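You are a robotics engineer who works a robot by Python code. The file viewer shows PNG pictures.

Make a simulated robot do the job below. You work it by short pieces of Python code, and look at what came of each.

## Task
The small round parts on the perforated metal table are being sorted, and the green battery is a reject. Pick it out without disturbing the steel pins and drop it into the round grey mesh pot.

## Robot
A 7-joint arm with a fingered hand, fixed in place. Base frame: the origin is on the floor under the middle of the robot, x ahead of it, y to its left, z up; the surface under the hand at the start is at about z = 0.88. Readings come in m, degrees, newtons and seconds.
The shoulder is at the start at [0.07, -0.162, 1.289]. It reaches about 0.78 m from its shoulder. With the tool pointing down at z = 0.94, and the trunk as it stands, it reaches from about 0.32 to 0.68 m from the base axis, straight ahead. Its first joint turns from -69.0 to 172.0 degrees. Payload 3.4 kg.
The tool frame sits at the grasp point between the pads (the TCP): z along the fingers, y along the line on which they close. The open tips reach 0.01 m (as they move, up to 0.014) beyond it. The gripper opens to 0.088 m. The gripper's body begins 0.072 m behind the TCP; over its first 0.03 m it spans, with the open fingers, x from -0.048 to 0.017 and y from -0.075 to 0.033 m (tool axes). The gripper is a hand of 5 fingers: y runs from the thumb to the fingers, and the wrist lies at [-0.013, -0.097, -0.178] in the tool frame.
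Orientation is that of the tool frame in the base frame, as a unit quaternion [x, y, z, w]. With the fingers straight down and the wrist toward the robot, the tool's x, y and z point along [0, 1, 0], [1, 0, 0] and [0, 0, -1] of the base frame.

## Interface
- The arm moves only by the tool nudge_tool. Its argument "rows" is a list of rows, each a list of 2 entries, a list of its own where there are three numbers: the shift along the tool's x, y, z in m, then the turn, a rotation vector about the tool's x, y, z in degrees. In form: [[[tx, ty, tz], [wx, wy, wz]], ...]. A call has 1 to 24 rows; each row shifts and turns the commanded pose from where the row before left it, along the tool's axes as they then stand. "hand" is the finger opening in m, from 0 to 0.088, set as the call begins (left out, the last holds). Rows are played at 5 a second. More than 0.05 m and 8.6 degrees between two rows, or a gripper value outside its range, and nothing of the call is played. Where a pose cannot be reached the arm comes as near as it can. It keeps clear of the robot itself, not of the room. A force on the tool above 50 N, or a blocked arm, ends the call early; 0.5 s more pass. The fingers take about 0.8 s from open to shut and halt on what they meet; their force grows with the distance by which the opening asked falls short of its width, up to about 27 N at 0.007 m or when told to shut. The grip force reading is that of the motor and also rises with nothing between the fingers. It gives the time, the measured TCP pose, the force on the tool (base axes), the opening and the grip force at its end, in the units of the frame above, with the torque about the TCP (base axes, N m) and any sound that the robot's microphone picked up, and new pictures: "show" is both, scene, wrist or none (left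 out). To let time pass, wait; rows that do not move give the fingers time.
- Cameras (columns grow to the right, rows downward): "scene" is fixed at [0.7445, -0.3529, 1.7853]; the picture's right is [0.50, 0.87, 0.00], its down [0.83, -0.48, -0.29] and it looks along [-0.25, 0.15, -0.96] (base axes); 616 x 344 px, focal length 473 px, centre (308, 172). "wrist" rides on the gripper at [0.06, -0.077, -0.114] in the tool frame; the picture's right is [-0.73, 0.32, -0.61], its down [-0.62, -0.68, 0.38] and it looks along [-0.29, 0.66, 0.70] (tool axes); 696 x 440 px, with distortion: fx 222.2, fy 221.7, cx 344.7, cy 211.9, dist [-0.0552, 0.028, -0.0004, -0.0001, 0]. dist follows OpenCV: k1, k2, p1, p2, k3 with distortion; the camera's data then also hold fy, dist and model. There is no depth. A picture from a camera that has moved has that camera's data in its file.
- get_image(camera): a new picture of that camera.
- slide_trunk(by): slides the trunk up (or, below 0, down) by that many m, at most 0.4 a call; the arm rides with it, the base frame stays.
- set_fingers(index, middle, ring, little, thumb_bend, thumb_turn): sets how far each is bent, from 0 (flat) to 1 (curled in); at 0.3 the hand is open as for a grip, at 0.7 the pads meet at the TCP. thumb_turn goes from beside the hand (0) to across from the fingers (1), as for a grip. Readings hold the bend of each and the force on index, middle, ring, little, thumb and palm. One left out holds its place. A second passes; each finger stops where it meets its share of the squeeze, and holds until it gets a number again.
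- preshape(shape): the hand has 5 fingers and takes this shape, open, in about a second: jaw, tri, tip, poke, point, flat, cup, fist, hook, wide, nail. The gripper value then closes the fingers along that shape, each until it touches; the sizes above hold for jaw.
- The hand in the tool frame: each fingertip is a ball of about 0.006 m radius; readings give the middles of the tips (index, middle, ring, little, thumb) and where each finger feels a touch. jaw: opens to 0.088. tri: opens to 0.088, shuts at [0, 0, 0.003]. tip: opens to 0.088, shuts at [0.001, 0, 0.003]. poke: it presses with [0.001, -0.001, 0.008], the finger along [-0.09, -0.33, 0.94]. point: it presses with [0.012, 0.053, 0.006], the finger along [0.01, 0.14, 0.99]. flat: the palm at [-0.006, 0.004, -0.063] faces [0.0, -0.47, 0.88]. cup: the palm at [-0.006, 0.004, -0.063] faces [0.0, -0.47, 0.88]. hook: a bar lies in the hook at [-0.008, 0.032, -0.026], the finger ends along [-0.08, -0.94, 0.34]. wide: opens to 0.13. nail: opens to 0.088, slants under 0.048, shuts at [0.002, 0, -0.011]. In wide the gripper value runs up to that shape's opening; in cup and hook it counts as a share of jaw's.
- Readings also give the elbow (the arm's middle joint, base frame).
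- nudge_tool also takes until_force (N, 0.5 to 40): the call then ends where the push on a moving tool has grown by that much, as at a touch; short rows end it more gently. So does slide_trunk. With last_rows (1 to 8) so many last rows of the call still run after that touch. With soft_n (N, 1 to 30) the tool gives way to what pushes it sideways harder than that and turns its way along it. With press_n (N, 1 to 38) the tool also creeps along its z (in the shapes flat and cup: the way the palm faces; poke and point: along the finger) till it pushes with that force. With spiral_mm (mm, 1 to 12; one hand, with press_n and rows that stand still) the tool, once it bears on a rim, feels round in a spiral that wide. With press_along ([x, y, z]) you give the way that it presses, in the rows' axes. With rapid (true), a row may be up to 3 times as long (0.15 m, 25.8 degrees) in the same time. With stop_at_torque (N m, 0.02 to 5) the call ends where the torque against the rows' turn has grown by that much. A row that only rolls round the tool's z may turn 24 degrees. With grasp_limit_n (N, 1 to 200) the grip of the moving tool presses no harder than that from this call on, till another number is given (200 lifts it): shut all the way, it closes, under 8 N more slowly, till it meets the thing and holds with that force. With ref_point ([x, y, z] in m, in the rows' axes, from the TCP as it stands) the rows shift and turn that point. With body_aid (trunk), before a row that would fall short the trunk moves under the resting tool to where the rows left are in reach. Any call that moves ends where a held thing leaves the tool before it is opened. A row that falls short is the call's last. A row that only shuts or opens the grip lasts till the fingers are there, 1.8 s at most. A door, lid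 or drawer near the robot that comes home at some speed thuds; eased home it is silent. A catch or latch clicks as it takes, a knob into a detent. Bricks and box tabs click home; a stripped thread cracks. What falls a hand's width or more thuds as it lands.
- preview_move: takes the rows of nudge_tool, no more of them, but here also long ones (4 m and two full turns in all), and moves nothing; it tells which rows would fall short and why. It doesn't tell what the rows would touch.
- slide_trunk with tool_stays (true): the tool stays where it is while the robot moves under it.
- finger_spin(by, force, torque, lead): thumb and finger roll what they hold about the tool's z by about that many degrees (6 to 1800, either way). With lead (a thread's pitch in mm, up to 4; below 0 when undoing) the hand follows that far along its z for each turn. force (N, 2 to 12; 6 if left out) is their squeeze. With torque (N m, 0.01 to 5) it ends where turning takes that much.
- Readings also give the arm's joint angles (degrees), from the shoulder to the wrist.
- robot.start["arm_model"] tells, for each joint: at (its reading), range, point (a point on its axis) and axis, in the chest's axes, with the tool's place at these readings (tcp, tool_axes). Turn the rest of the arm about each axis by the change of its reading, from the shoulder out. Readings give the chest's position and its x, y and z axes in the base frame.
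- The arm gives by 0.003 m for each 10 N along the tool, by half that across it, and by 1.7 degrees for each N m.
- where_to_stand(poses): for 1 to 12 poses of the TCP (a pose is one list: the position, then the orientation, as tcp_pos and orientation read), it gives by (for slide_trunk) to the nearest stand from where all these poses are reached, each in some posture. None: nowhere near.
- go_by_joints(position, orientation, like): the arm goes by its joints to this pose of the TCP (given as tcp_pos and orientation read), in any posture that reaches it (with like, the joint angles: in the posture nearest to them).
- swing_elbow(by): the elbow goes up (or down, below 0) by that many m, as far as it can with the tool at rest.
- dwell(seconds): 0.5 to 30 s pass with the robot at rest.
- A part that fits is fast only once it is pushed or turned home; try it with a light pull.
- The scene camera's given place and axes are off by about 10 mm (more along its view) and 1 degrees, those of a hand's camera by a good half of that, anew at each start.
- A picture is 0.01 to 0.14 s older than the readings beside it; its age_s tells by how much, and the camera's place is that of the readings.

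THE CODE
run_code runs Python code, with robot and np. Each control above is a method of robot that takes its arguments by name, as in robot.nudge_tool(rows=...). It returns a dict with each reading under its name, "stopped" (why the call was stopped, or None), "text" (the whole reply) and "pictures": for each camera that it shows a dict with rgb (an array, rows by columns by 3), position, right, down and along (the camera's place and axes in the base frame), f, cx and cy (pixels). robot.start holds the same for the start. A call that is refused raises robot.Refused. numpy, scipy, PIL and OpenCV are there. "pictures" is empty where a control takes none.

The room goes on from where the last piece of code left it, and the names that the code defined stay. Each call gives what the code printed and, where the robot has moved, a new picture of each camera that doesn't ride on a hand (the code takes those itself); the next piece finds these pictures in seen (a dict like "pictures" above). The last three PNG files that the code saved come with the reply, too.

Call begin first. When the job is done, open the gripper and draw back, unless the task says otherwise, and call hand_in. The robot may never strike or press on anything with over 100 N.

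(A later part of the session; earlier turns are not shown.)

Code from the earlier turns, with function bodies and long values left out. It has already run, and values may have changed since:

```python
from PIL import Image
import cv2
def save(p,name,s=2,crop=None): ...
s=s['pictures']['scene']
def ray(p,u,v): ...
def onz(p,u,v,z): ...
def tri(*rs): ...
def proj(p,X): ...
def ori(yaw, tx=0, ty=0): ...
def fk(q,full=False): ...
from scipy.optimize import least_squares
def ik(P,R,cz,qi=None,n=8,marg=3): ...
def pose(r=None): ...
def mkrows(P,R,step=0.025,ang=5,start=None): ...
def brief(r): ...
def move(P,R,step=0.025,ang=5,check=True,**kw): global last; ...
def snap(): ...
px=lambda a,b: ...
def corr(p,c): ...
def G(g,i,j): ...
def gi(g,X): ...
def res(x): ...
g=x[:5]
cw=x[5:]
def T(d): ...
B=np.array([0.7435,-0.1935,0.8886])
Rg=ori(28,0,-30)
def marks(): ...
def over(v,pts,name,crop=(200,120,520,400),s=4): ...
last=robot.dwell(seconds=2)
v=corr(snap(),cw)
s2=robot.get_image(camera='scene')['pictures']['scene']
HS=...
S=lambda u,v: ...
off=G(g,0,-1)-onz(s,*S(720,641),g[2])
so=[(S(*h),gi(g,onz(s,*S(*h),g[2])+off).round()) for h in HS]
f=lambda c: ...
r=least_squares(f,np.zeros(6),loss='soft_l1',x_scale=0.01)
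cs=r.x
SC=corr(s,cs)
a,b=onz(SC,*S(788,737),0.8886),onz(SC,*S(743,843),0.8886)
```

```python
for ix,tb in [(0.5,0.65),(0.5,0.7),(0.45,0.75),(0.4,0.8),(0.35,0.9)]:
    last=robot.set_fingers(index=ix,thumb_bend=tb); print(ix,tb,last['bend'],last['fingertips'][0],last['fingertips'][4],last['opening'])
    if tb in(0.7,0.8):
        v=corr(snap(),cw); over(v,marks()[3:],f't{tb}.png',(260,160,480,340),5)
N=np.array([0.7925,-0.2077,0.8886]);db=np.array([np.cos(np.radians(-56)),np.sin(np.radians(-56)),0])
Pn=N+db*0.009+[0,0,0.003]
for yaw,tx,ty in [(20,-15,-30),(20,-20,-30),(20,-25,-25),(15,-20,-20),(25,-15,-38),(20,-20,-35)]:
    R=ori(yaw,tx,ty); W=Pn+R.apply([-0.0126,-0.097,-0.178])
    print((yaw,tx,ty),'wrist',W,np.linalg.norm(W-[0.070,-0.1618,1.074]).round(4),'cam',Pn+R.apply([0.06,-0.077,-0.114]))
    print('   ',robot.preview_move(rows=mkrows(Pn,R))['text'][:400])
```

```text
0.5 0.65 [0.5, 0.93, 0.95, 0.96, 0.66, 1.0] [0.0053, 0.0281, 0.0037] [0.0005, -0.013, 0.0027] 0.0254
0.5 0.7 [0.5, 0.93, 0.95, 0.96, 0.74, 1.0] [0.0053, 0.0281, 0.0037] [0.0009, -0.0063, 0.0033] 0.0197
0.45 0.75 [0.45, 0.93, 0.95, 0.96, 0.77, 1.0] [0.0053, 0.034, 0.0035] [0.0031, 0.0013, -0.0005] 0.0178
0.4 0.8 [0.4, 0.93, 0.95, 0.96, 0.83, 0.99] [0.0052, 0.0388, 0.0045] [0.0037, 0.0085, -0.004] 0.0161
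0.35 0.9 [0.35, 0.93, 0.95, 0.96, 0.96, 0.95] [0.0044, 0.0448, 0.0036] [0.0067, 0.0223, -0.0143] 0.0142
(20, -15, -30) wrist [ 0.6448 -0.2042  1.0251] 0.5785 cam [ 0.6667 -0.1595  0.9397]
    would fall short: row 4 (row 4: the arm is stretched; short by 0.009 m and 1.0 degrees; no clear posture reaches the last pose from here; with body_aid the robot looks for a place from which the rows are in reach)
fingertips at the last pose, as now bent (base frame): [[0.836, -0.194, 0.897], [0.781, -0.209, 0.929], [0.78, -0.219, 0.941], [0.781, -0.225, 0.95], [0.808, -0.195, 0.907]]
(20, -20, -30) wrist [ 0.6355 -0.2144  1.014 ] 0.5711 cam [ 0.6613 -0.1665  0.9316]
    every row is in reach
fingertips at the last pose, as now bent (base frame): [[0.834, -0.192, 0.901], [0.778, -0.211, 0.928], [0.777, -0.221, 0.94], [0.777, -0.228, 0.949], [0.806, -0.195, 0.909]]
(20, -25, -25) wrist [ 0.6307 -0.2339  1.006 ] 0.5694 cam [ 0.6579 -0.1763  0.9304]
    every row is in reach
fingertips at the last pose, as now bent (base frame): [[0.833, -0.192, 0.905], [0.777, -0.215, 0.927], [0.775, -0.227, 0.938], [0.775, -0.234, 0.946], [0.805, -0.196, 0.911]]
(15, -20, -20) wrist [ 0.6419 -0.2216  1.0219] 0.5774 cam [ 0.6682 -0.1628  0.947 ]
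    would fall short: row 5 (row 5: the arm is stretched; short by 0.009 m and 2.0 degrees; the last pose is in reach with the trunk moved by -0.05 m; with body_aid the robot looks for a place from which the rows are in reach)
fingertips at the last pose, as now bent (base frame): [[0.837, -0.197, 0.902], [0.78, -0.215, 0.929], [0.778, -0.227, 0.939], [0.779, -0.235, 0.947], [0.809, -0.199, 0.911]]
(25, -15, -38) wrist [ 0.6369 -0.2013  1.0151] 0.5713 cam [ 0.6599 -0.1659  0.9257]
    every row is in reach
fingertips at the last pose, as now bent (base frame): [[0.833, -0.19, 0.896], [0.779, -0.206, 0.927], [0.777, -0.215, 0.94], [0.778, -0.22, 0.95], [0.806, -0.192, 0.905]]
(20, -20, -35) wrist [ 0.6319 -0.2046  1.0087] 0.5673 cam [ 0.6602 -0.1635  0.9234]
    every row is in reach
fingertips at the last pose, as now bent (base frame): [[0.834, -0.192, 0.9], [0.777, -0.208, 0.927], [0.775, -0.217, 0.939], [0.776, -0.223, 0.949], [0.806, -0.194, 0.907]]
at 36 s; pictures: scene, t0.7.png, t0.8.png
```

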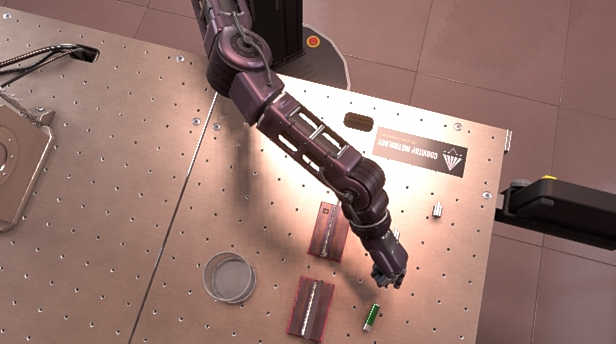

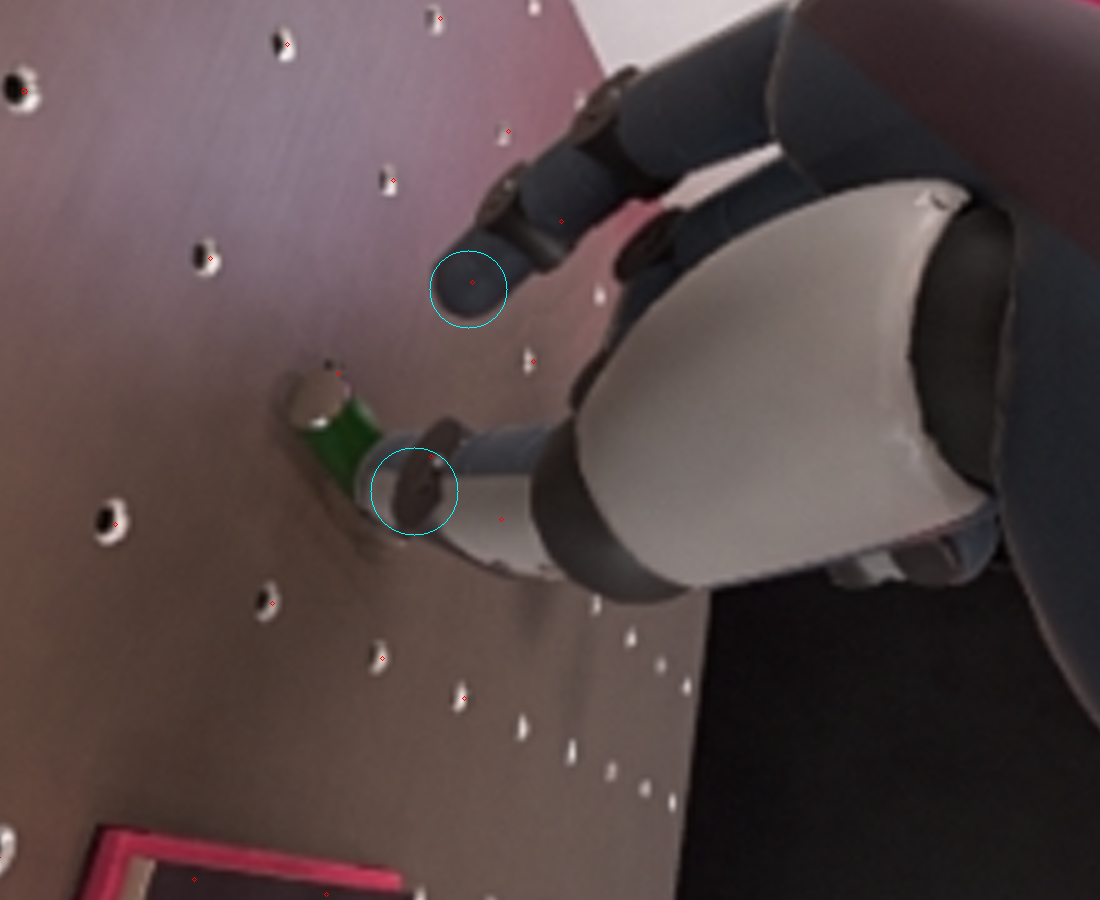

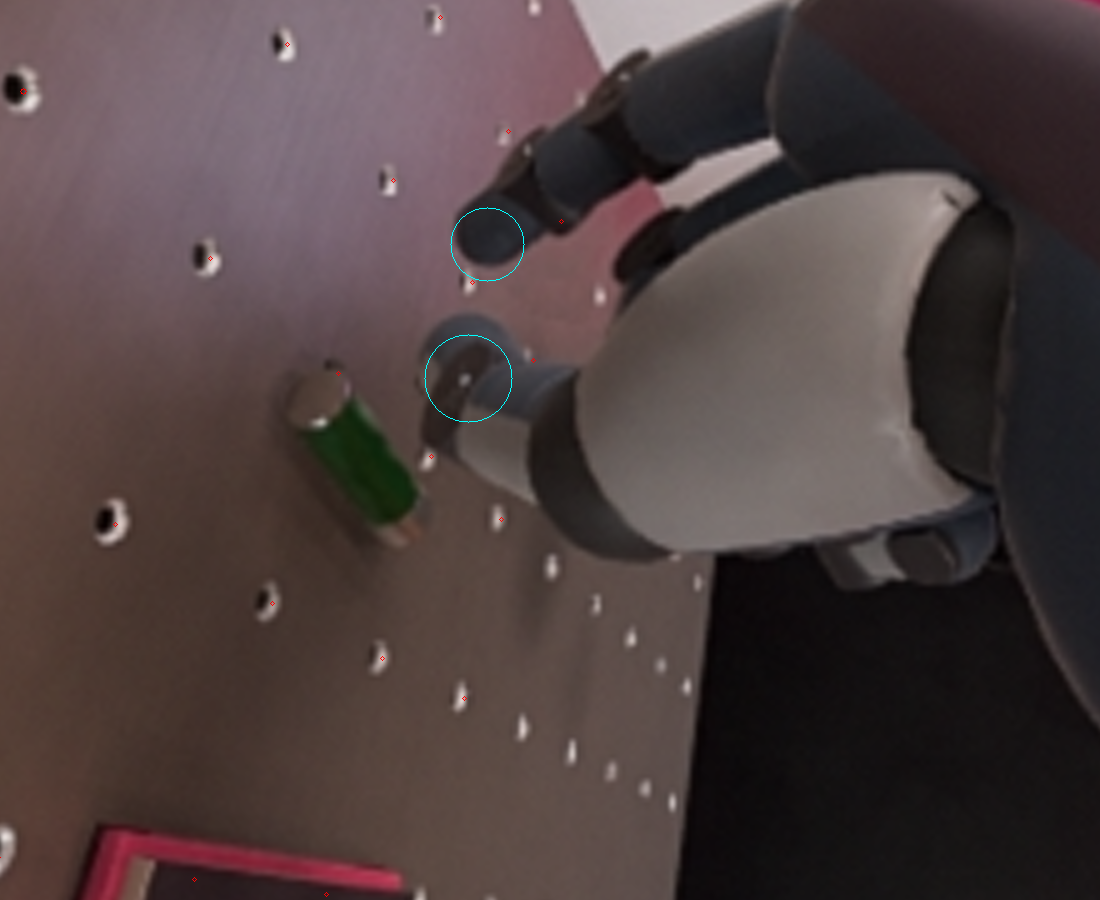

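```python
last=robot.slide_trunk(by=0.25); brief(last)
hs=[]
def scene(): 
    p=corr(robot.get_image(camera='scene')['pictures']['scene'],cs); p['tcp']=pose(); return p
for i,(P,R) in enumerate([([0.66,-0.29,1.21],ori(20,10,5)),([0.66,-0.25,1.21],ori(20,0,30))]):
    move(P,R)
    p=scene();hs.append(p);t,Rm=pose();C=t+Rm.apply([0.06,-0.077,-0.114]);uv=proj(p,C);print(uv)
    u0,v0=int(max(0,uv[0]-120)),int(max(0,uv[1]-60))
    pts=[(C,0.001,(255,0,0)),(C,0.02,(255,0,0)),(t+Rm.apply([-0.0126,-0.097,-0.178]),0.035,(0,255,0)),(t+Rm.apply([-0.0126,-0.0638,-0.134]),0.03,(0,255,255)),(t,0.002,(255,255,0))]
    over(p,pts,f'h{i}.png',(u0,v0,u0+240,v0+200),5)
```

```text
{'stopped': None, 'clock': 40.0, 'tcp_pos': [0.7439, -0.1929, 1.1932], 'orientation': [0.497, 0.828, -0.136, 0.222], 'ft_force': [0.3, -0.2, -0.1], 'opening': 0.0142, 'grasp_force': 0.1, 'finger forces': [0.1, 0.1, 0.0, 0.1, 0.1, 0.0], 'joint angles': [103.1, 17.9, -120.1, 43.4, 89.6, -42.4, -4.2], 'elbow': [0.3687, -0.2339, 1.3792], 'chest position': [0.0022, -0.0024, 1.3225]}
preview: every row is in reach
fingertips at the last pose, as now bent (base frame): [[0.698, -0.27, 1.2], [0.667, -0.299, 1.249], [0.67, -0.313, 1.255], [0.674, -0.322, 1.259], [0.68, -0.276, 1.223]]
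{'stopped': None, 'clock': 42.8, 'tcp_pos': [0.6592, -0.2907, 1.2111], 'orientation': [0.568, 0.818, -0.044, -0.082], 'ft_force': [-0.8, 0.3, 0.4], 'opening': 0.0142, 'grasp_force': 0.1, 'finger forces': [0.1, 0.0, 0.0, 0.1, 0.0, 0.0], 'joint angles': [100.8, 29.2, -101.2, 25.0, 114.9, -73.1, -25.2], 'elbow': [0.3496, -0.2868, 1.3715], 'chest position': [0.0025, -0.0015, 1.3222]}
err mm [-0.8 -0.7  1.1] deg [-0.46 -0.18 -0.02]
[288.7887 139.6086]
preview: every row is in reach
fingertips at the last pose, as now bent (base frame): [[0.7, -0.229, 1.209], [0.666, -0.275, 1.24], [0.669, -0.29, 1.239], [0.672, -0.301, 1.238], [0.682, -0.243, 1.226]]
{'stopped': None, 'clock': 44.7, 'tcp_pos': [0.6584, -0.248, 1.21], 'orientation': [0.554, 0.791, 0.147, -0.215], 'ft_force': [0.3, 0.1, 0.9], 'opening': 0.0142, 'grasp_force': 0.1, 'finger forces': [0.0, 0.1, 0.0, 0.0, 0.0, 0.1], 'joint angles': [93.6, 27.0, -85.5, 11.8, 128.1, -78.3, -27.9], 'elbow': [0.3567, -0.2776, 1.345], 'chest position': [0.0026, -0.0012, 1.3222]}
err mm [-1.6  2.   0. ] deg [0.32 0.19 0.1 ]
[275.4427 147.3007]
at 45 s; pictures: scene, h0.png, h1.png
```

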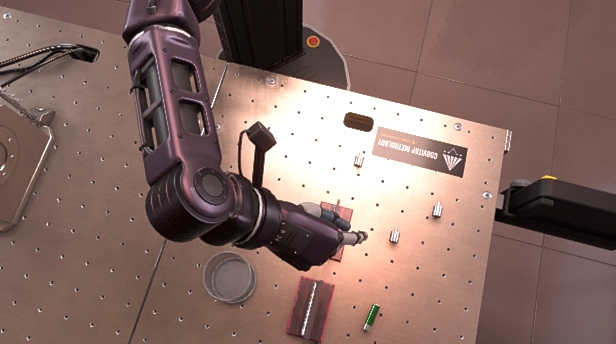

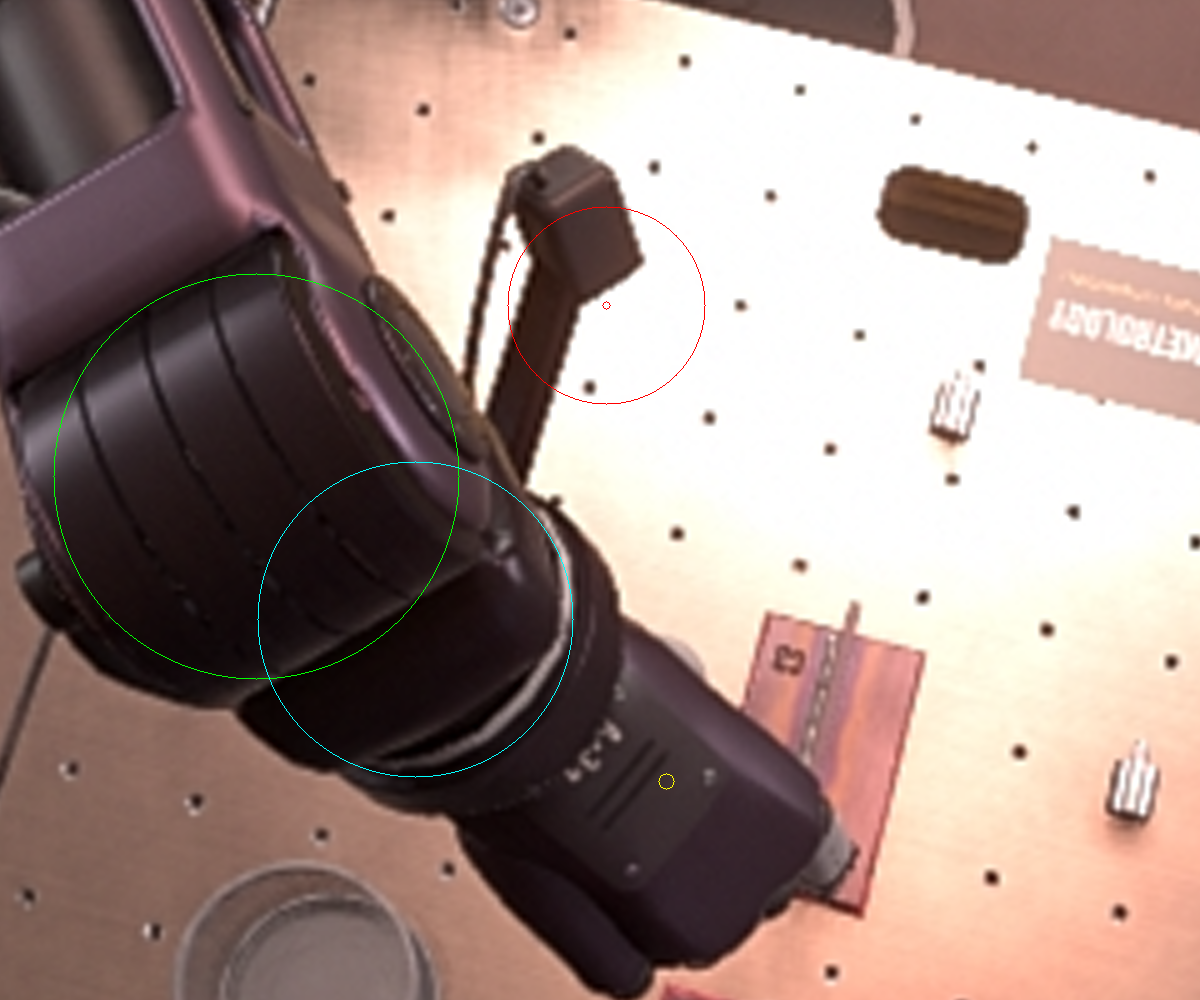

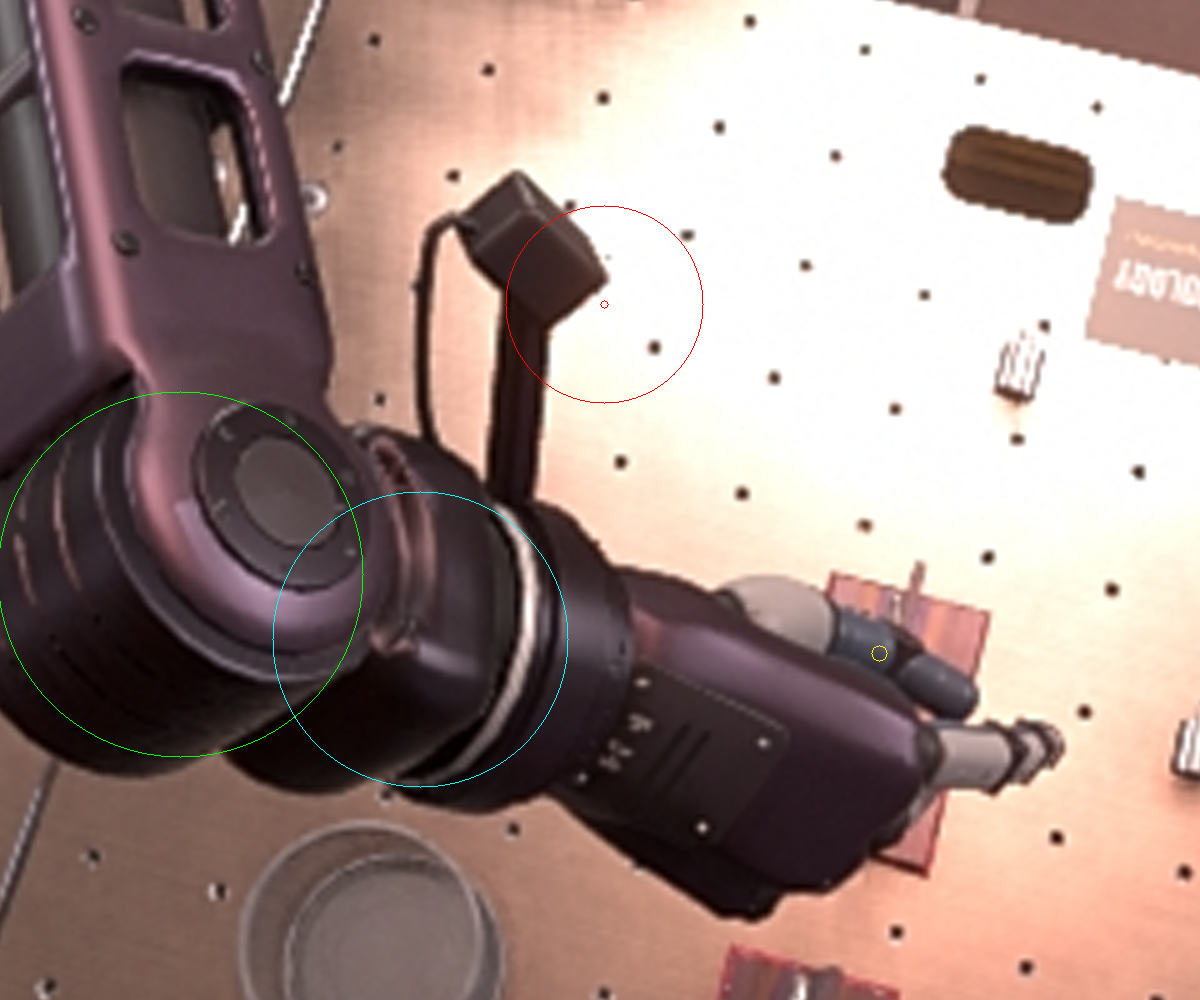

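```python
def segd(X,a,b):
    a,b=np.array(a),np.array(b);t=np.clip((X-a)@(b-a)/((b-a)@(b-a)),0,1);return np.linalg.norm(X-a-t[:,None]*(b-a),axis=1)
def slab(X,a,b,hw,top):
    a,b=np.array(a),np.array(b);L=np.linalg.norm(b-a);e=(b-a)/L;n=np.array([-e[1],e[0]])
    d=X[:,:2]-(a+b)/2
    return np.linalg.norm(np.c_[np.maximum(np.abs(d@e)-L/2,0),np.maximum(np.abs(d@n)-hw,0),np.maximum(X[:,2]-top,0)],axis=1)
def obst(X):
    return np.min([slab(X,(0.599,-0.175),(0.671,-0.246),0.004,0.944),slab(X,(0.707,-0.276),(0.779,-0.347),0.004,0.944),
      slab(X,(0.597,-0.176),(0.671,-0.249),0.033,0.892),slab(X,(0.702,-0.279),(0.776,-0.352),0.033,0.892),
      segd(X,(0.712,-0.119,0.891),(0.692,-0.1,0.891))-0.011,segd(X,(0.55,-0.097,0.891),(0.53,-0.078,0.891))-0.011,X[:,2]-0.8814],axis=0)
a7=np.array([0,0.6,0.8]);J7=np.array([-0.0126,-0.0638,-0.134]);WR=np.array([-0.0126,-0.097,-0.178])
CB=np.array([0.066,-0.091,-0.129])
body=[('wrist',WR,0.048),('cam',CB,0.017),('cable',np.array([0.069,-0.104,-0.143]),0.005),('j7',J7-a7*0.01,0.035)]
for t in np.linspace(0,1,5): body.append(('brk',CB*(1-t)+t*(J7+a7*0.012),0.007))
for th in np.radians(np.arange(0,360,30)):
    for al in (0,0.02): body.append(('ring',J7+a7*al+0.031*(np.cos(th)*np.array([1,0,0])+np.sin(th)*np.array([0,0.8,-0.6])),0.002))
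for z,y in((-0.08,-0.035),(-0.055,-0.028)): body.append(('thenar',np.array([0.003,y,z]),0.017))
BP=np.array([b[1] for b in body]);BR=np.array([b[2] for b in body])
def clear(T_,R):
    d=obst(T_+R.apply(BP))-BR;i=d.argmin();return d[i],body[i][0]
out=[]
for name,pc,tilt in(('t78',np.array([0.0045,0.019,0.0005]),14),):
 for sa in (0.010,0.013,0.017,0.025):
  for yaw in range(4,36,4):
    best=None
    for tx in range(-22,-5,1):
      for ty in range(-45,-5,1):
        R=ori(yaw,tx,ty);T_=N+db*sa-R.apply(pc);W=T_+R.apply(WR)
        rr=np.linalg.norm(W[:2]-[0.0705,-0.1618])
        if rr>0.5685 or rr<0.562: continue
        c=clear(T_,R)
        if best is None or c[0]>best[0]: best=(round(c[0],4),c[1],tx,ty,round(rr,4),W[2].round(3))
    print(sa,yaw,best)
print('first pose',clear(B,Rg))
```

```text
0.01 4 (np.float64(0.0289), 'thenar', -15, -23, np.float64(0.5675), np.float64(1.026))
0.01 8 (np.float64(0.029), 'thenar', -13, -29, np.float64(0.5683), np.float64(1.026))
0.01 12 (np.float64(0.0295), 'thenar', -12, -30, np.float64(0.5684), np.float64(1.027))
0.01 16 (np.float64(0.0296), 'thenar', -10, -34, np.float64(0.5684), np.float64(1.027))
0.01 20 (np.float64(0.0287), 'cam', -7, -40, np.float64(0.5678), np.float64(1.024))
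0.01 24 (np.float64(0.021), 'cam', -6, -44, np.float64(0.5636), np.float64(1.019))
0.01 28 (np.float64(0.0097), 'cam', -6, -43, np.float64(0.5629), np.float64(1.021))
0.01 32 (np.float64(-0.001), 'cam', -6, -43, np.float64(0.5622), np.float64(1.021))
0.013 4 (np.float64(0.0278), 'thenar', -15, -27, np.float64(0.5683), np.float64(1.023))
0.013 8 (np.float64(0.0284), 'thenar', -14, -28, np.float64(0.5683), np.float64(1.025))
0.013 12 (np.float64(0.0284), 'thenar', -12, -33, np.float64(0.5683), np.float64(1.024))
0.013 16 (np.float64(0.0282), 'thenar', -10, -37, np.float64(0.568), np.float64(1.023))
0.013 20 (np.float64(0.0279), 'thenar', -7, -42, np.float64(0.5678), np.float64(1.021))
0.013 24 (np.float64(0.0206), 'cam', -6, -45, np.float64(0.5644), np.float64(1.018))
0.013 28 (np.float64(0.0095), 'cam', -6, -45, np.float64(0.5624), np.float64(1.018))
0.013 32 (np.float64(-0.0014), 'cam', -6, -44, np.float64(0.5627), np.float64(1.019))
0.017 4 (np.float64(0.0269), 'thenar', -16, -27, np.float64(0.5683), np.float64(1.021))
0.017 8 (np.float64(0.0266), 'ring', -15, -30, np.float64(0.5676), np.float64(1.02))
0.017 12 (np.float64(0.0271), 'thenar', -13, -34, np.float64(0.568), np.float64(1.021))
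0.017 16 (np.float64(0.0275), 'thenar', -11, -37, np.float64(0.5682), np.float64(1.021))
0.017 20 (np.float64(0.0254), 'cam', -8, -42, np.float64(0.5681), np.float64(1.019))
0.017 24 (np.float64(0.0199), 'cam', -6, -45, np.float64(0.5667), np.float64(1.018))
0.017 28 (np.float64(0.0087), 'cam', -6, -45, np.float64(0.5648), np.float64(1.018))
0.017 32 (np.float64(-0.0021), 'cam', -6, -45, np.float64(0.5639), np.float64(1.018))
0.025 4 (np.float64(0.0223), 'j7', -18, -30, np.float64(0.5679), np.float64(1.013))
0.025 8 (np.float64(0.0226), 'wrist', -16, -35, np.float64(0.5681), np.float64(1.013))
0.025 12 (np.float64(0.0232), 'wrist', -14, -38, np.float64(0.5684), np.float64(1.013))
0.025 16 (np.float64(0.0221), 'j7', -13, -38, np.float64(0.5684), np.float64(1.016))
0.025 20 (np.float64(0.0183), 'cam', -10, -43, np.float64(0.5682), np.float64(1.014))
0.025 24 (np.float64(0.0134), 'cam', -8, -45, np.float64(0.5679), np.float64(1.014))
0.025 28 (np.float64(0.0047), 'cam', -7, -45, np.float64(0.5681), np.float64(1.016))
0.025 32 (np.float64(-0.0045), 'cam', -22, -36, np.float64(0.5681), np.float64(0.997))
first pose (np.float64(0.032402057405086865), 'cam')
at 45 s; pictures: none, as the robot has not moved
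```

```python
last=robot.nudge_tool(rows=[[[0,0,0],[0,0,0]]],grasp_limit_n=6)
last=robot.set_fingers(index=0.35,thumb_bend=0.74); print(last['bend'],last['fingertips'])
Rp=ori(16,-12,-36.5); pc=np.array([0.004,0.0165,0.0013]); Pp=N+db*0.019
Tp=Pp-Rp.apply(pc); W=Tp+Rp.apply(WR); print(Tp,W,np.linalg.norm(W[:2]-[0.0705,-0.1618]),clear(Tp,Rp))
move([0.72,-0.23,1.19],Rp)
move([Tp[0]-0.005,Tp[1],1.18],Rp,step=0.015)
last=robot.slide_trunk(by=-0.225,until_force=5); brief(last)
B=N+db*0.025
v=corr(snap(),cw); over(v,marks(),'w.png')
```

```text
[0.35, 0.93, 0.95, 0.96, 0.77, 0.97] [[0.0044, 0.0448, 0.0036], [-0.0071, -0.0026, -0.039], [-0.0216, -0.0057, -0.0459], [-0.0308, -0.0069, -0.0513], [0.0039, 0.0059, -0.0051]]
[ 0.7886 -0.2323  0.8892] [ 0.6394 -0.1904  1.0205] 0.5695803969339829 (np.float64(0.027625646780745097), 'thenar')
preview: every row is in reach
fingertips at the last pose, as now bent (base frame): [[0.762, -0.213, 1.191], [0.707, -0.219, 1.224], [0.705, -0.227, 1.237], [0.704, -0.233, 1.247], [0.725, -0.224, 1.192]]
{'stopped': None, 'clock': 50.2, 'tcp_pos': [0.7224, -0.2327, 1.1895], 'orientation': [0.543, 0.773, -0.105, 0.31], 'ft_force': [-0.3, -1.1, -0.3], 'opening': 0.0247, 'grasp_force': 0.0, 'finger forces': [0.1, 0.0, 0.1, 0.1, 0.0, 0.0], 'joint angles': [106.4, 30.6, -123.0, 69.6, 51.3, -41.2, 35.4], 'elbow': [0.3398, -0.2983, 1.3863], 'chest position': [0.0019, -0.0013, 1.3232]}
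err mm [ 2.4 -2.7 -0.5] deg [-0.34  0.03  0.26]
preview: every row is in reach
fingertips at the last pose, as now bent (base frame): [[0.824, -0.213, 1.181], [0.768, -0.218, 1.214], [0.766, -0.227, 1.228], [0.766, -0.232, 1.237], [0.786, -0.224, 1.182]]
{'stopped': None, 'clock': 51.7, 'tcp_pos': [0.7822, -0.2317, 1.1799], 'orientation': [0.541, 0.775, -0.11, 0.306], 'ft_force': [0.3, -0.5, 0.5], 'opening': 0.0247, 'grasp_force': 0.1, 'finger forces': [0.0, 0.1, 0.0, 0.0, 0.0, 0.0], 'joint angles': [95.9, 16.5, -116.8, 33.4, 72.9, -33.0, 5.9], 'elbow': [0.3737, -0.2245, 1.3414], 'chest position': [0.0023, -0.0011, 1.3232]}
err mm [-1.4  0.6 -0.1] deg [ 0.26  0.12 -0.27]
{'stopped': None, 'clock': 66.5, 'tcp_pos': [0.781, -0.2313, 0.9552], 'orientation': [0.541, 0.774, -0.111, 0.308], 'ft_force': [-0.5, 0.8, 0.0], 'opening': 0.0247, 'grasp_force': 0.0, 'finger forces': [0.0, 0.0, 0.0, 0.1, 0.0, 0.0], 'joint angles': [96.7, 16.1, -119.8, 33.5, 75.3, -32.2, 6.2], 'elbow': [0.3736, -0.2214, 1.1183], 'chest position': [0.0025, -0.0017, 1.0966]}
at 67 s; pictures: scene, w.png
```

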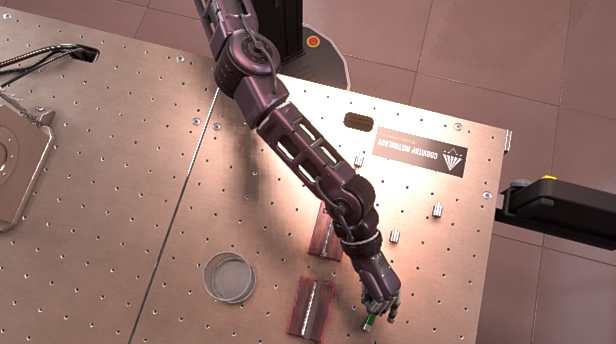

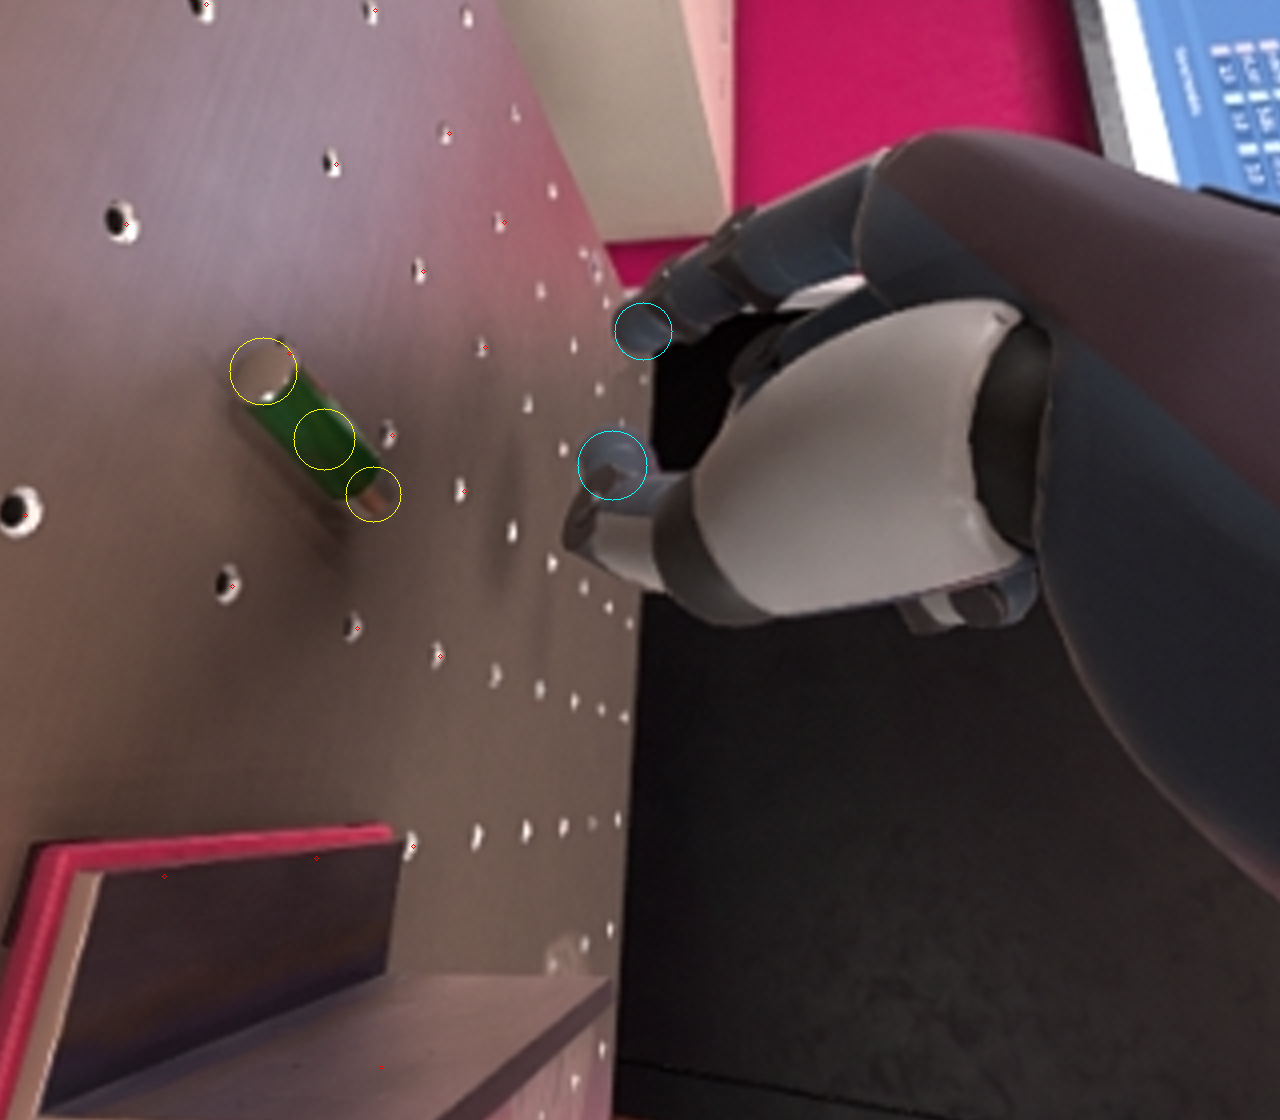

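```python
last=robot.set_fingers(thumb_bend=0.6,thumb_turn=1.0); print(last['bend'],last['fingertips'][4])
last=robot.set_fingers(thumb_bend=0.7); print(last['bend'],last['fingertips'][4])
last=robot.set_fingers(thumb_bend=0.735,index=0.38); print(last['bend'],last['fingertips'][4],last['fingertips'][0])
def tips():
    p,R=pose(); return p+R.apply(np.array(last['fingertips'])[[0,4]])
nb=np.array([-db[1],db[0],0])
def rel():
    for n,t in zip(('index','thumb'),tips()): print(n,'along %.1f across %.1f over table %.1f'%((t-N)@db*1000,(t-N)@nb*1000,(t[2]-0.8814)*1000))
rel()
v=corr(snap(),cw); over(v,marks(),'w.png')
```

```text
[0.35, 0.93, 0.95, 0.96, 0.61, 1.0] [0.0007, -0.0148, 0.0019]
[0.35, 0.93, 0.95, 0.96, 0.69, 1.0] [-0.0001, -0.0069, 0.0029]
[0.35, 0.93, 0.95, 0.96, 0.75, 1.0] [0.0009, -0.001, 0.0008] [0.0052, 0.045, 0.0028]
index along 19.2 across 22.2 over table 75.6
thumb along 12.8 across -23.5 over table 72.3
at 70 s; pictures: scene, w.png
```

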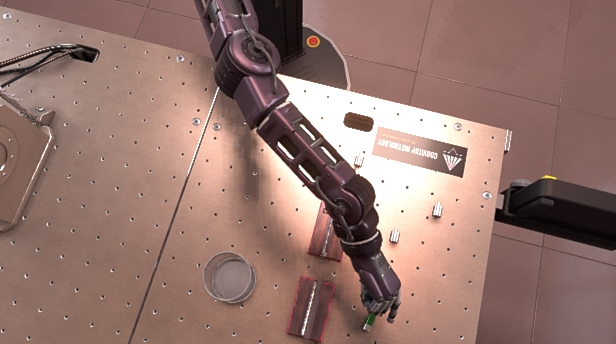

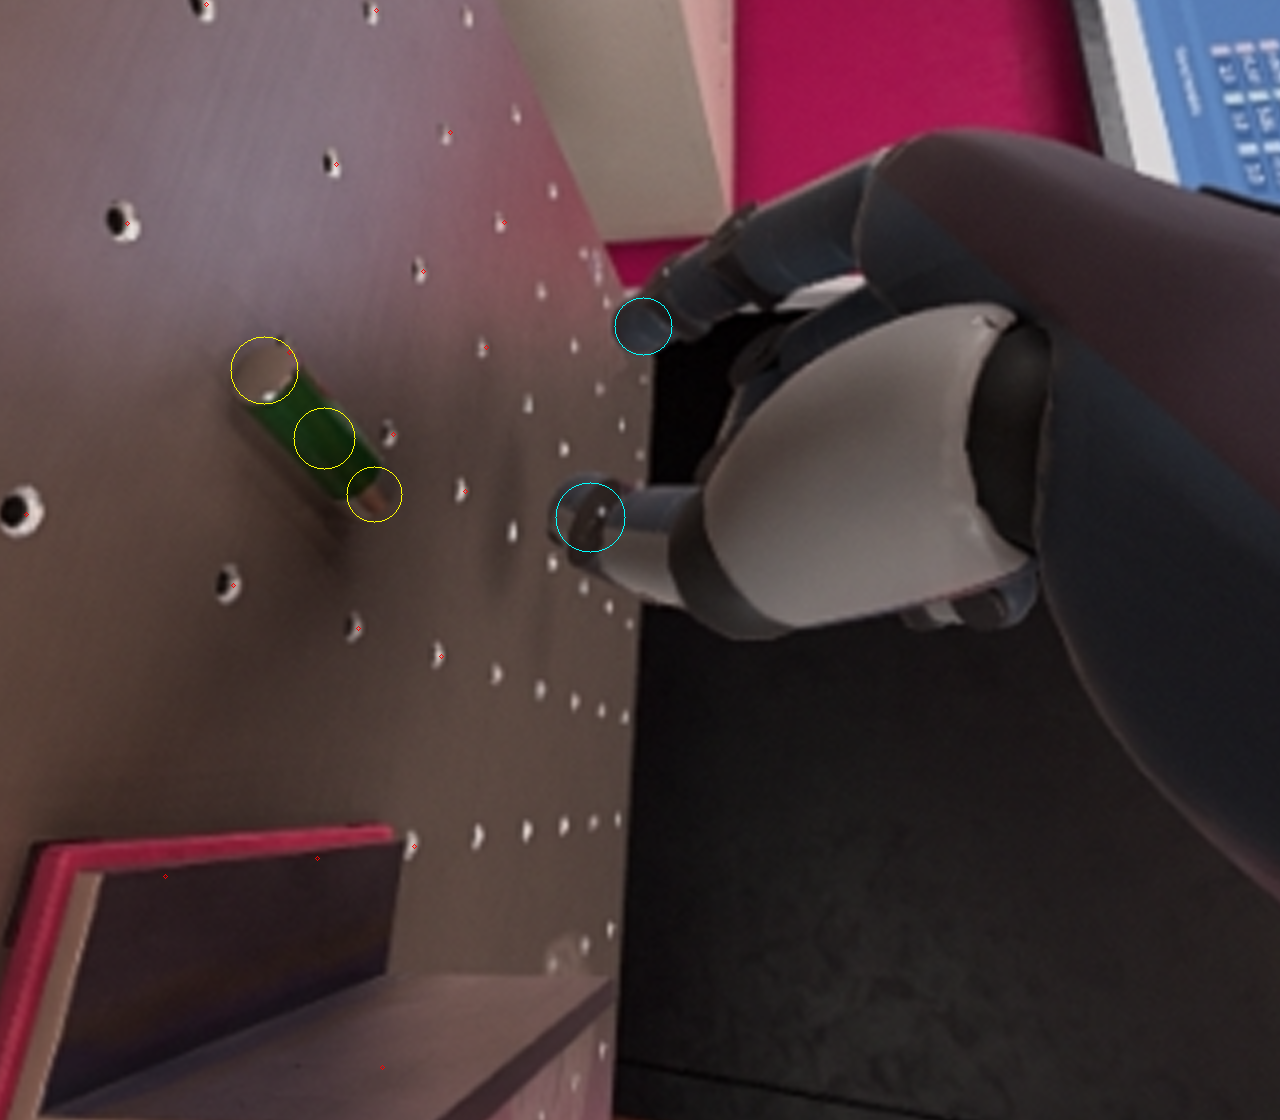

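```python
last=robot.slide_trunk(by=-0.045,until_force=3); brief(last); rel()
def aim(al,ac,h,**kw):
    p,R=pose(); tgt=N+db*al+nb*ac; tgt[2]=0.8814+h
    T_=tgt-Rp.apply(last['fingertips'][4])
    print('clear',clear(T_,Rp))
    move(T_,Rp,step=0.003,**kw); rel()
aim(0.016,-0.017,0.024,until_force=3)
v=corr(snap(),cw); over(v,marks(),'w.png'); over(v,[],'w2.png',(0,0,696,440),2)
```

```text
{'stopped': None, 'clock': 73.5, 'tcp_pos': [0.7815, -0.2318, 0.9102], 'orientation': [0.541, 0.775, -0.11, 0.307], 'ft_force': [0.3, -0.1, -0.6], 'opening': 0.0305, 'grasp_force': 0.1, 'finger forces': [0.0, 0.0, 0.0, 0.0, 0.0, 0.1], 'joint angles': [96.8, 16.1, -120.8, 33.7, 75.7, -31.8, 6.8], 'elbow': [0.3714, -0.2227, 1.0738], 'chest position': [0.0018, -0.0028, 1.0526]}
index along 19.8 across 22.3 over table 30.8
thumb along 13.4 across -23.3 over table 27.5
clear (np.float64(0.029861901426289465), 'cam')
preview: every row is in reach
fingertips at the last pose, as now bent (base frame): [[0.829, -0.211, 0.909], [0.773, -0.217, 0.941], [0.771, -0.226, 0.954], [0.77, -0.231, 0.964], [0.787, -0.23, 0.905]]
{'stopped': None, 'clock': 74.7, 'tcp_pos': [0.7869, -0.2301, 0.9059], 'orientation': [0.542, 0.775, -0.11, 0.306], 'ft_force': [-0.9, 0.6, 0.0], 'opening': 0.0311, 'grasp_force': 0.1, 'finger forces': [0.1, 0.0, 0.0, 0.0, 0.1, 0.1], 'joint angles': [93.8, 12.6, -117.6, 24.9, 80.2, -31.3, -1.5], 'elbow': [0.3773, -0.204, 1.0612], 'chest position': [0.0019, -0.0027, 1.0526]}
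err mm [-1.3  0.3 -0.8] deg [ 0.3   0.14 -0.18]
index along 21.5 across 27.8 over table 26.5
thumb along 14.4 across -17.7 over table 22.4
at 75 s; pictures: scene, w.png, w2.png
```

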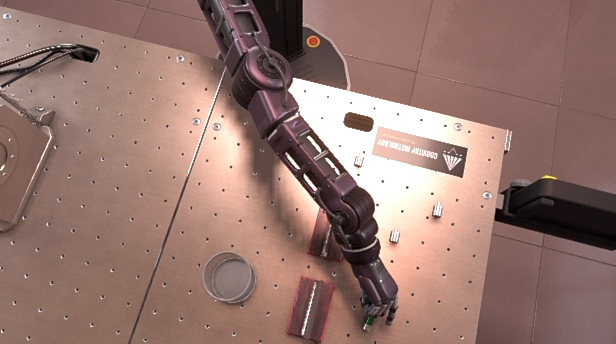

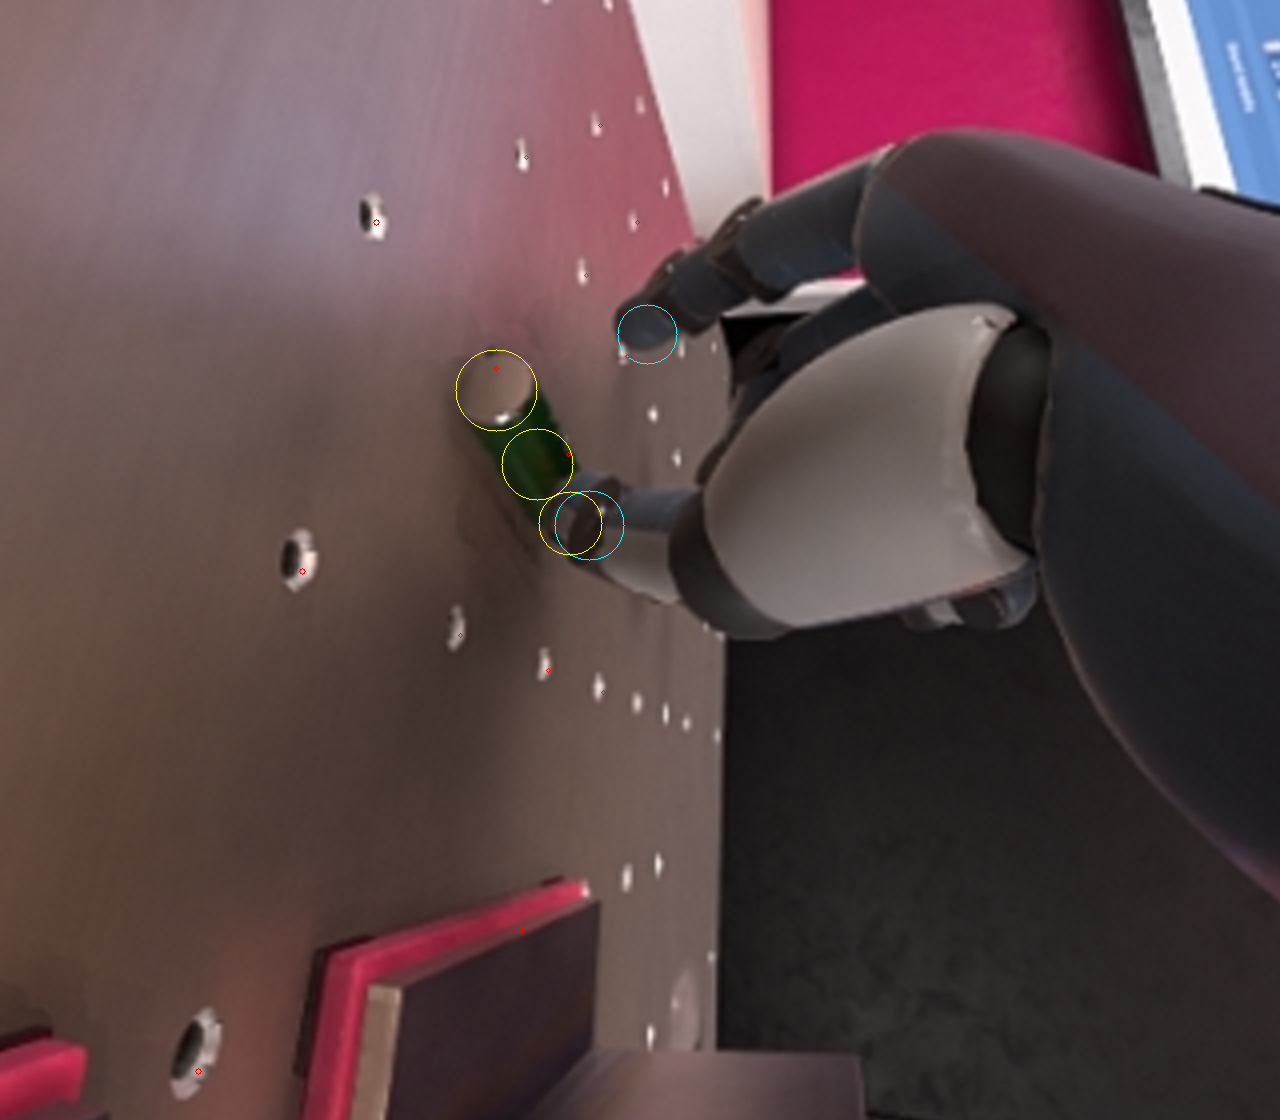

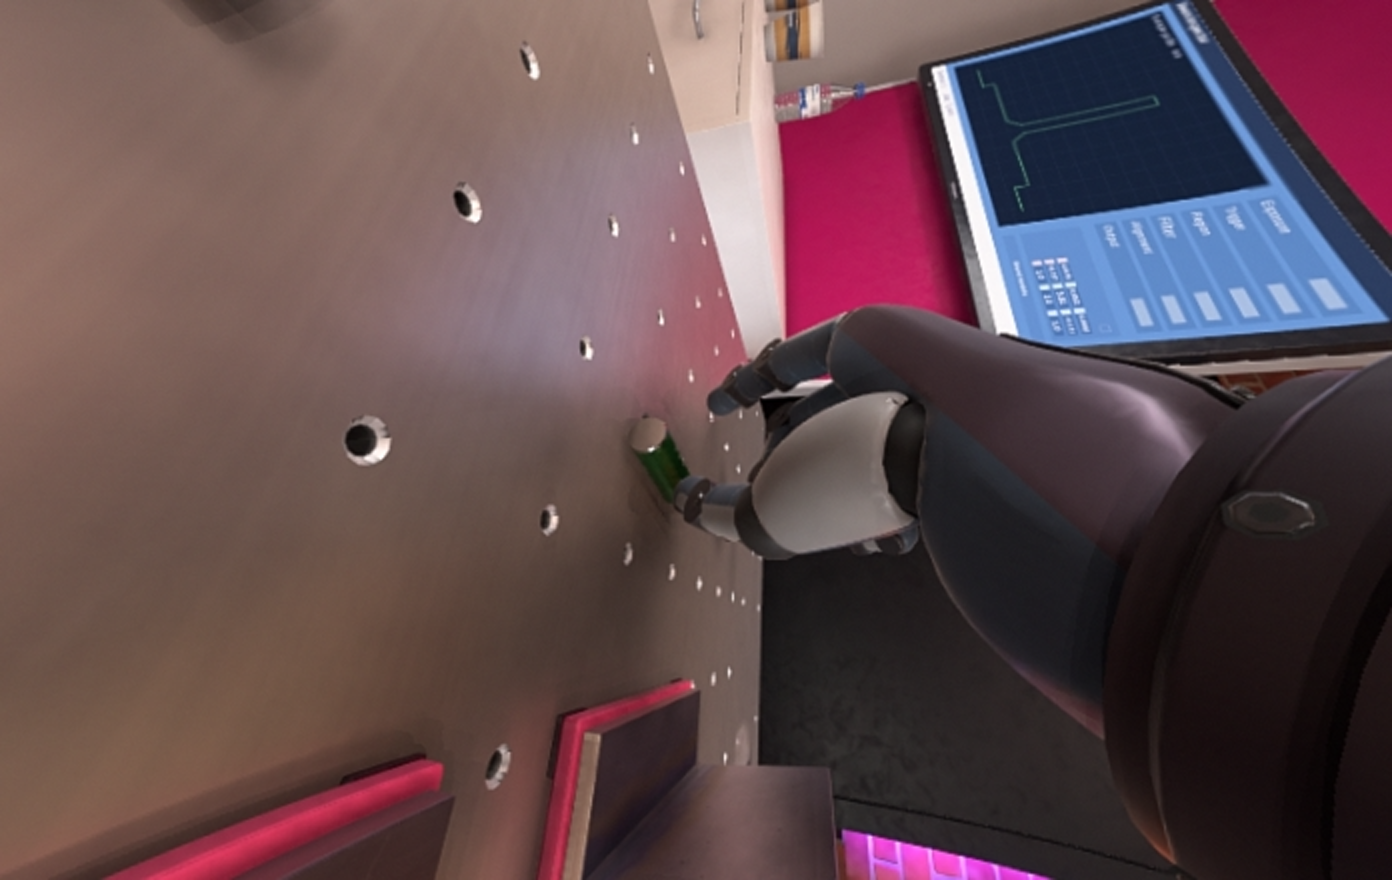

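```python
last=robot.slide_trunk(by=-0.011,until_force=3); brief(last); rel()
def step(d,n=1,**kw):
    global last
    p,R=pose(); rows=[[R.inv().apply(np.array(d,float)).tolist(),[0,0,0]]]*n
    last=robot.nudge_tool(rows=rows,**kw); return last
f0=np.array(robot.dwell(seconds=0.6)['ft_force']);print('f0',f0)
for i in range(7):
    step([0,0,-0.001]); last=robot.dwell(seconds=0.5)
    df=np.array(last['ft_force'])-f0
    print(i,last['tcp_pos'],df,last['finger forces'],(tips()[:,2]-0.8814)*1000)
    if df[2]>1.2 or last['finger forces'][4]>0.6: break
print([l for l in last['text'].split('\n') if 'touch' in l]); rel()
v=corr(snap(),cw); over(v,marks(),'w.png',(270,170,430,300),7)
```

```text
{'stopped': None, 'clock': 76.2, 'tcp_pos': [0.7884, -0.2301, 0.8932], 'orientation': [0.541, 0.775, -0.111, 0.307], 'ft_force': [0.5, 0.7, -0.2], 'opening': 0.0268, 'grasp_force': 0.1, 'finger forces': [0.0, 0.0, 0.0, 0.0, 0.0, 0.0], 'joint angles': [93.2, 13.0, -115.9, 25.4, 77.8, -31.5, -0.8], 'elbow': [0.378, -0.2065, 1.0513], 'chest position': [0.0016, -0.0021, 1.0451]}
index along 22.7 across 25.3 over table 12.3
thumb along 15.3 across -16.4 over table 9.7
f0 [-0.2  0.4 -0.3]
0 [0.7878, -0.2295, 0.8926] [-0.3 -1.2  0.3] [0.1, 0.0, 0.0, 0.0, 0.0, 0.0] [11.711   8.7618]
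1 [0.7886, -0.2305, 0.8907] [ 0.5 -0.9  0.6] [0.0, 0.0, 0.0, 0.0, 0.0, 0.0] [9.9571 6.8562]
2 [0.7878, -0.2296, 0.8893] [ 0.7 -0.4 -0.1] [0.0, 0.0, 0.1, 0.0, 0.0, 0.0] [8.5571 5.4562]
3 [0.7869, -0.2297, 0.8889] [0.5 0.2 1.3] [0.0, 0.0, 0.1, 0.0, 0.2, 0.0] [8.1571 6.3308]
[]
index along 21.6 across 24.2 over table 8.2
thumb along 13.8 across -17.7 over table 6.3
at 81 s; pictures: scene, w.png
```

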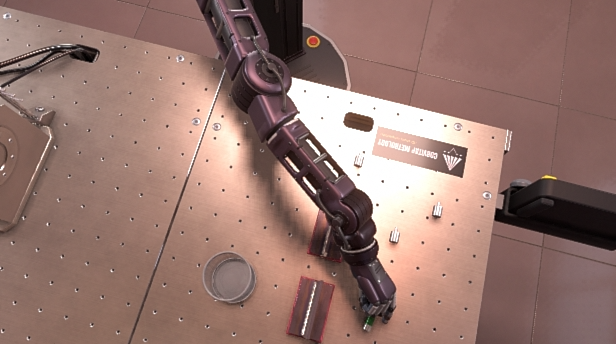

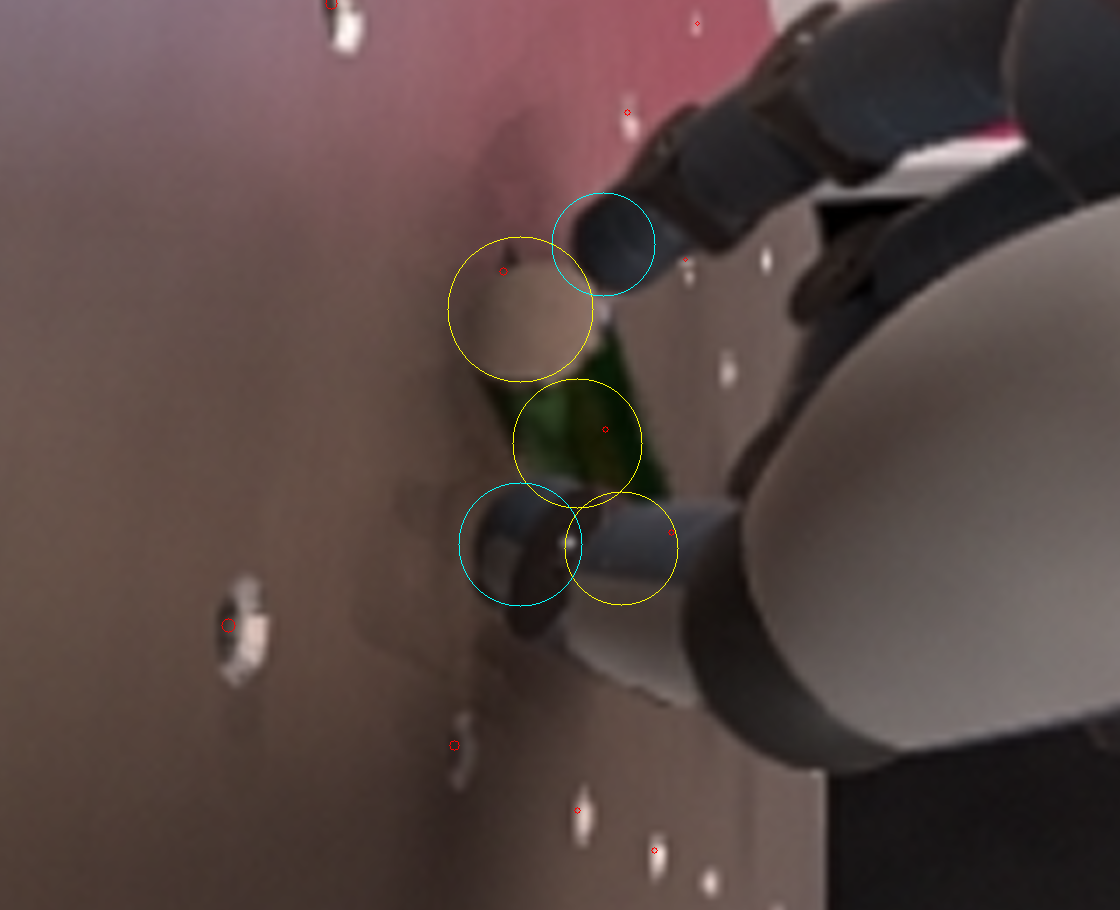

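```python
last=robot.set_fingers(index=0.62,thumb_bend=0.775); print(last['text']); rel()
v=corr(snap(),cw); over(v,[],'w.png',(270,170,430,300),7)
save(scene(),'s.png',10,(330,270,420,344))
```

```text
clock: 82.8
tcp_pos: [0.7869, -0.2296, 0.889]
orientation: [0.541, 0.775, -0.11, 0.307]
ft_force: [0.8, -0.6, 0.5]
mean force: [0.08, -0.09, 0.2]
wrist_torque: [0.01, 0.02, 0.02]
opening: 0.0097
grasp_force: 1.4
shape: fingers
bend: [0.5, 0.93, 0.95, 0.96, 0.77, 1.0]
finger forces: [1.4, 0.1, 0.0, 0.0, 1.3, 0.1]
fingertips: [[0.0055, 0.0271, 0.0052], [-0.0071, -0.0026, -0.039], [-0.0216, -0.0057, -0.0459], [-0.0308, -0.0069, -0.0513], [0.0013, 0.0045, -0.0024]]
touch: [[0.0048, 0.0228, 0.0044], -, -, -, [0.0038, 0.0085, 0.0]]
joint angles: [92.9, 13.1, -116.1, 25.8, 77.2, -31.2, 0.2]
elbow: [0.3787, -0.2059, 1.0478]
trunk travel left (down, up): [-0.529, 0.411]
chest position: [0.0015, -0.0021, 1.0451]
chest axes: [[1.0, 0.0, -0.0014], [0.0, 1.0, 0.0013], [0.0014, -0.0013, 1.0]]
index along 19.0 across 10.8 over table 4.6
thumb along 13.4 across -12.2 over table 9.4
at 83 s; pictures: scene, w.png, s.png
```

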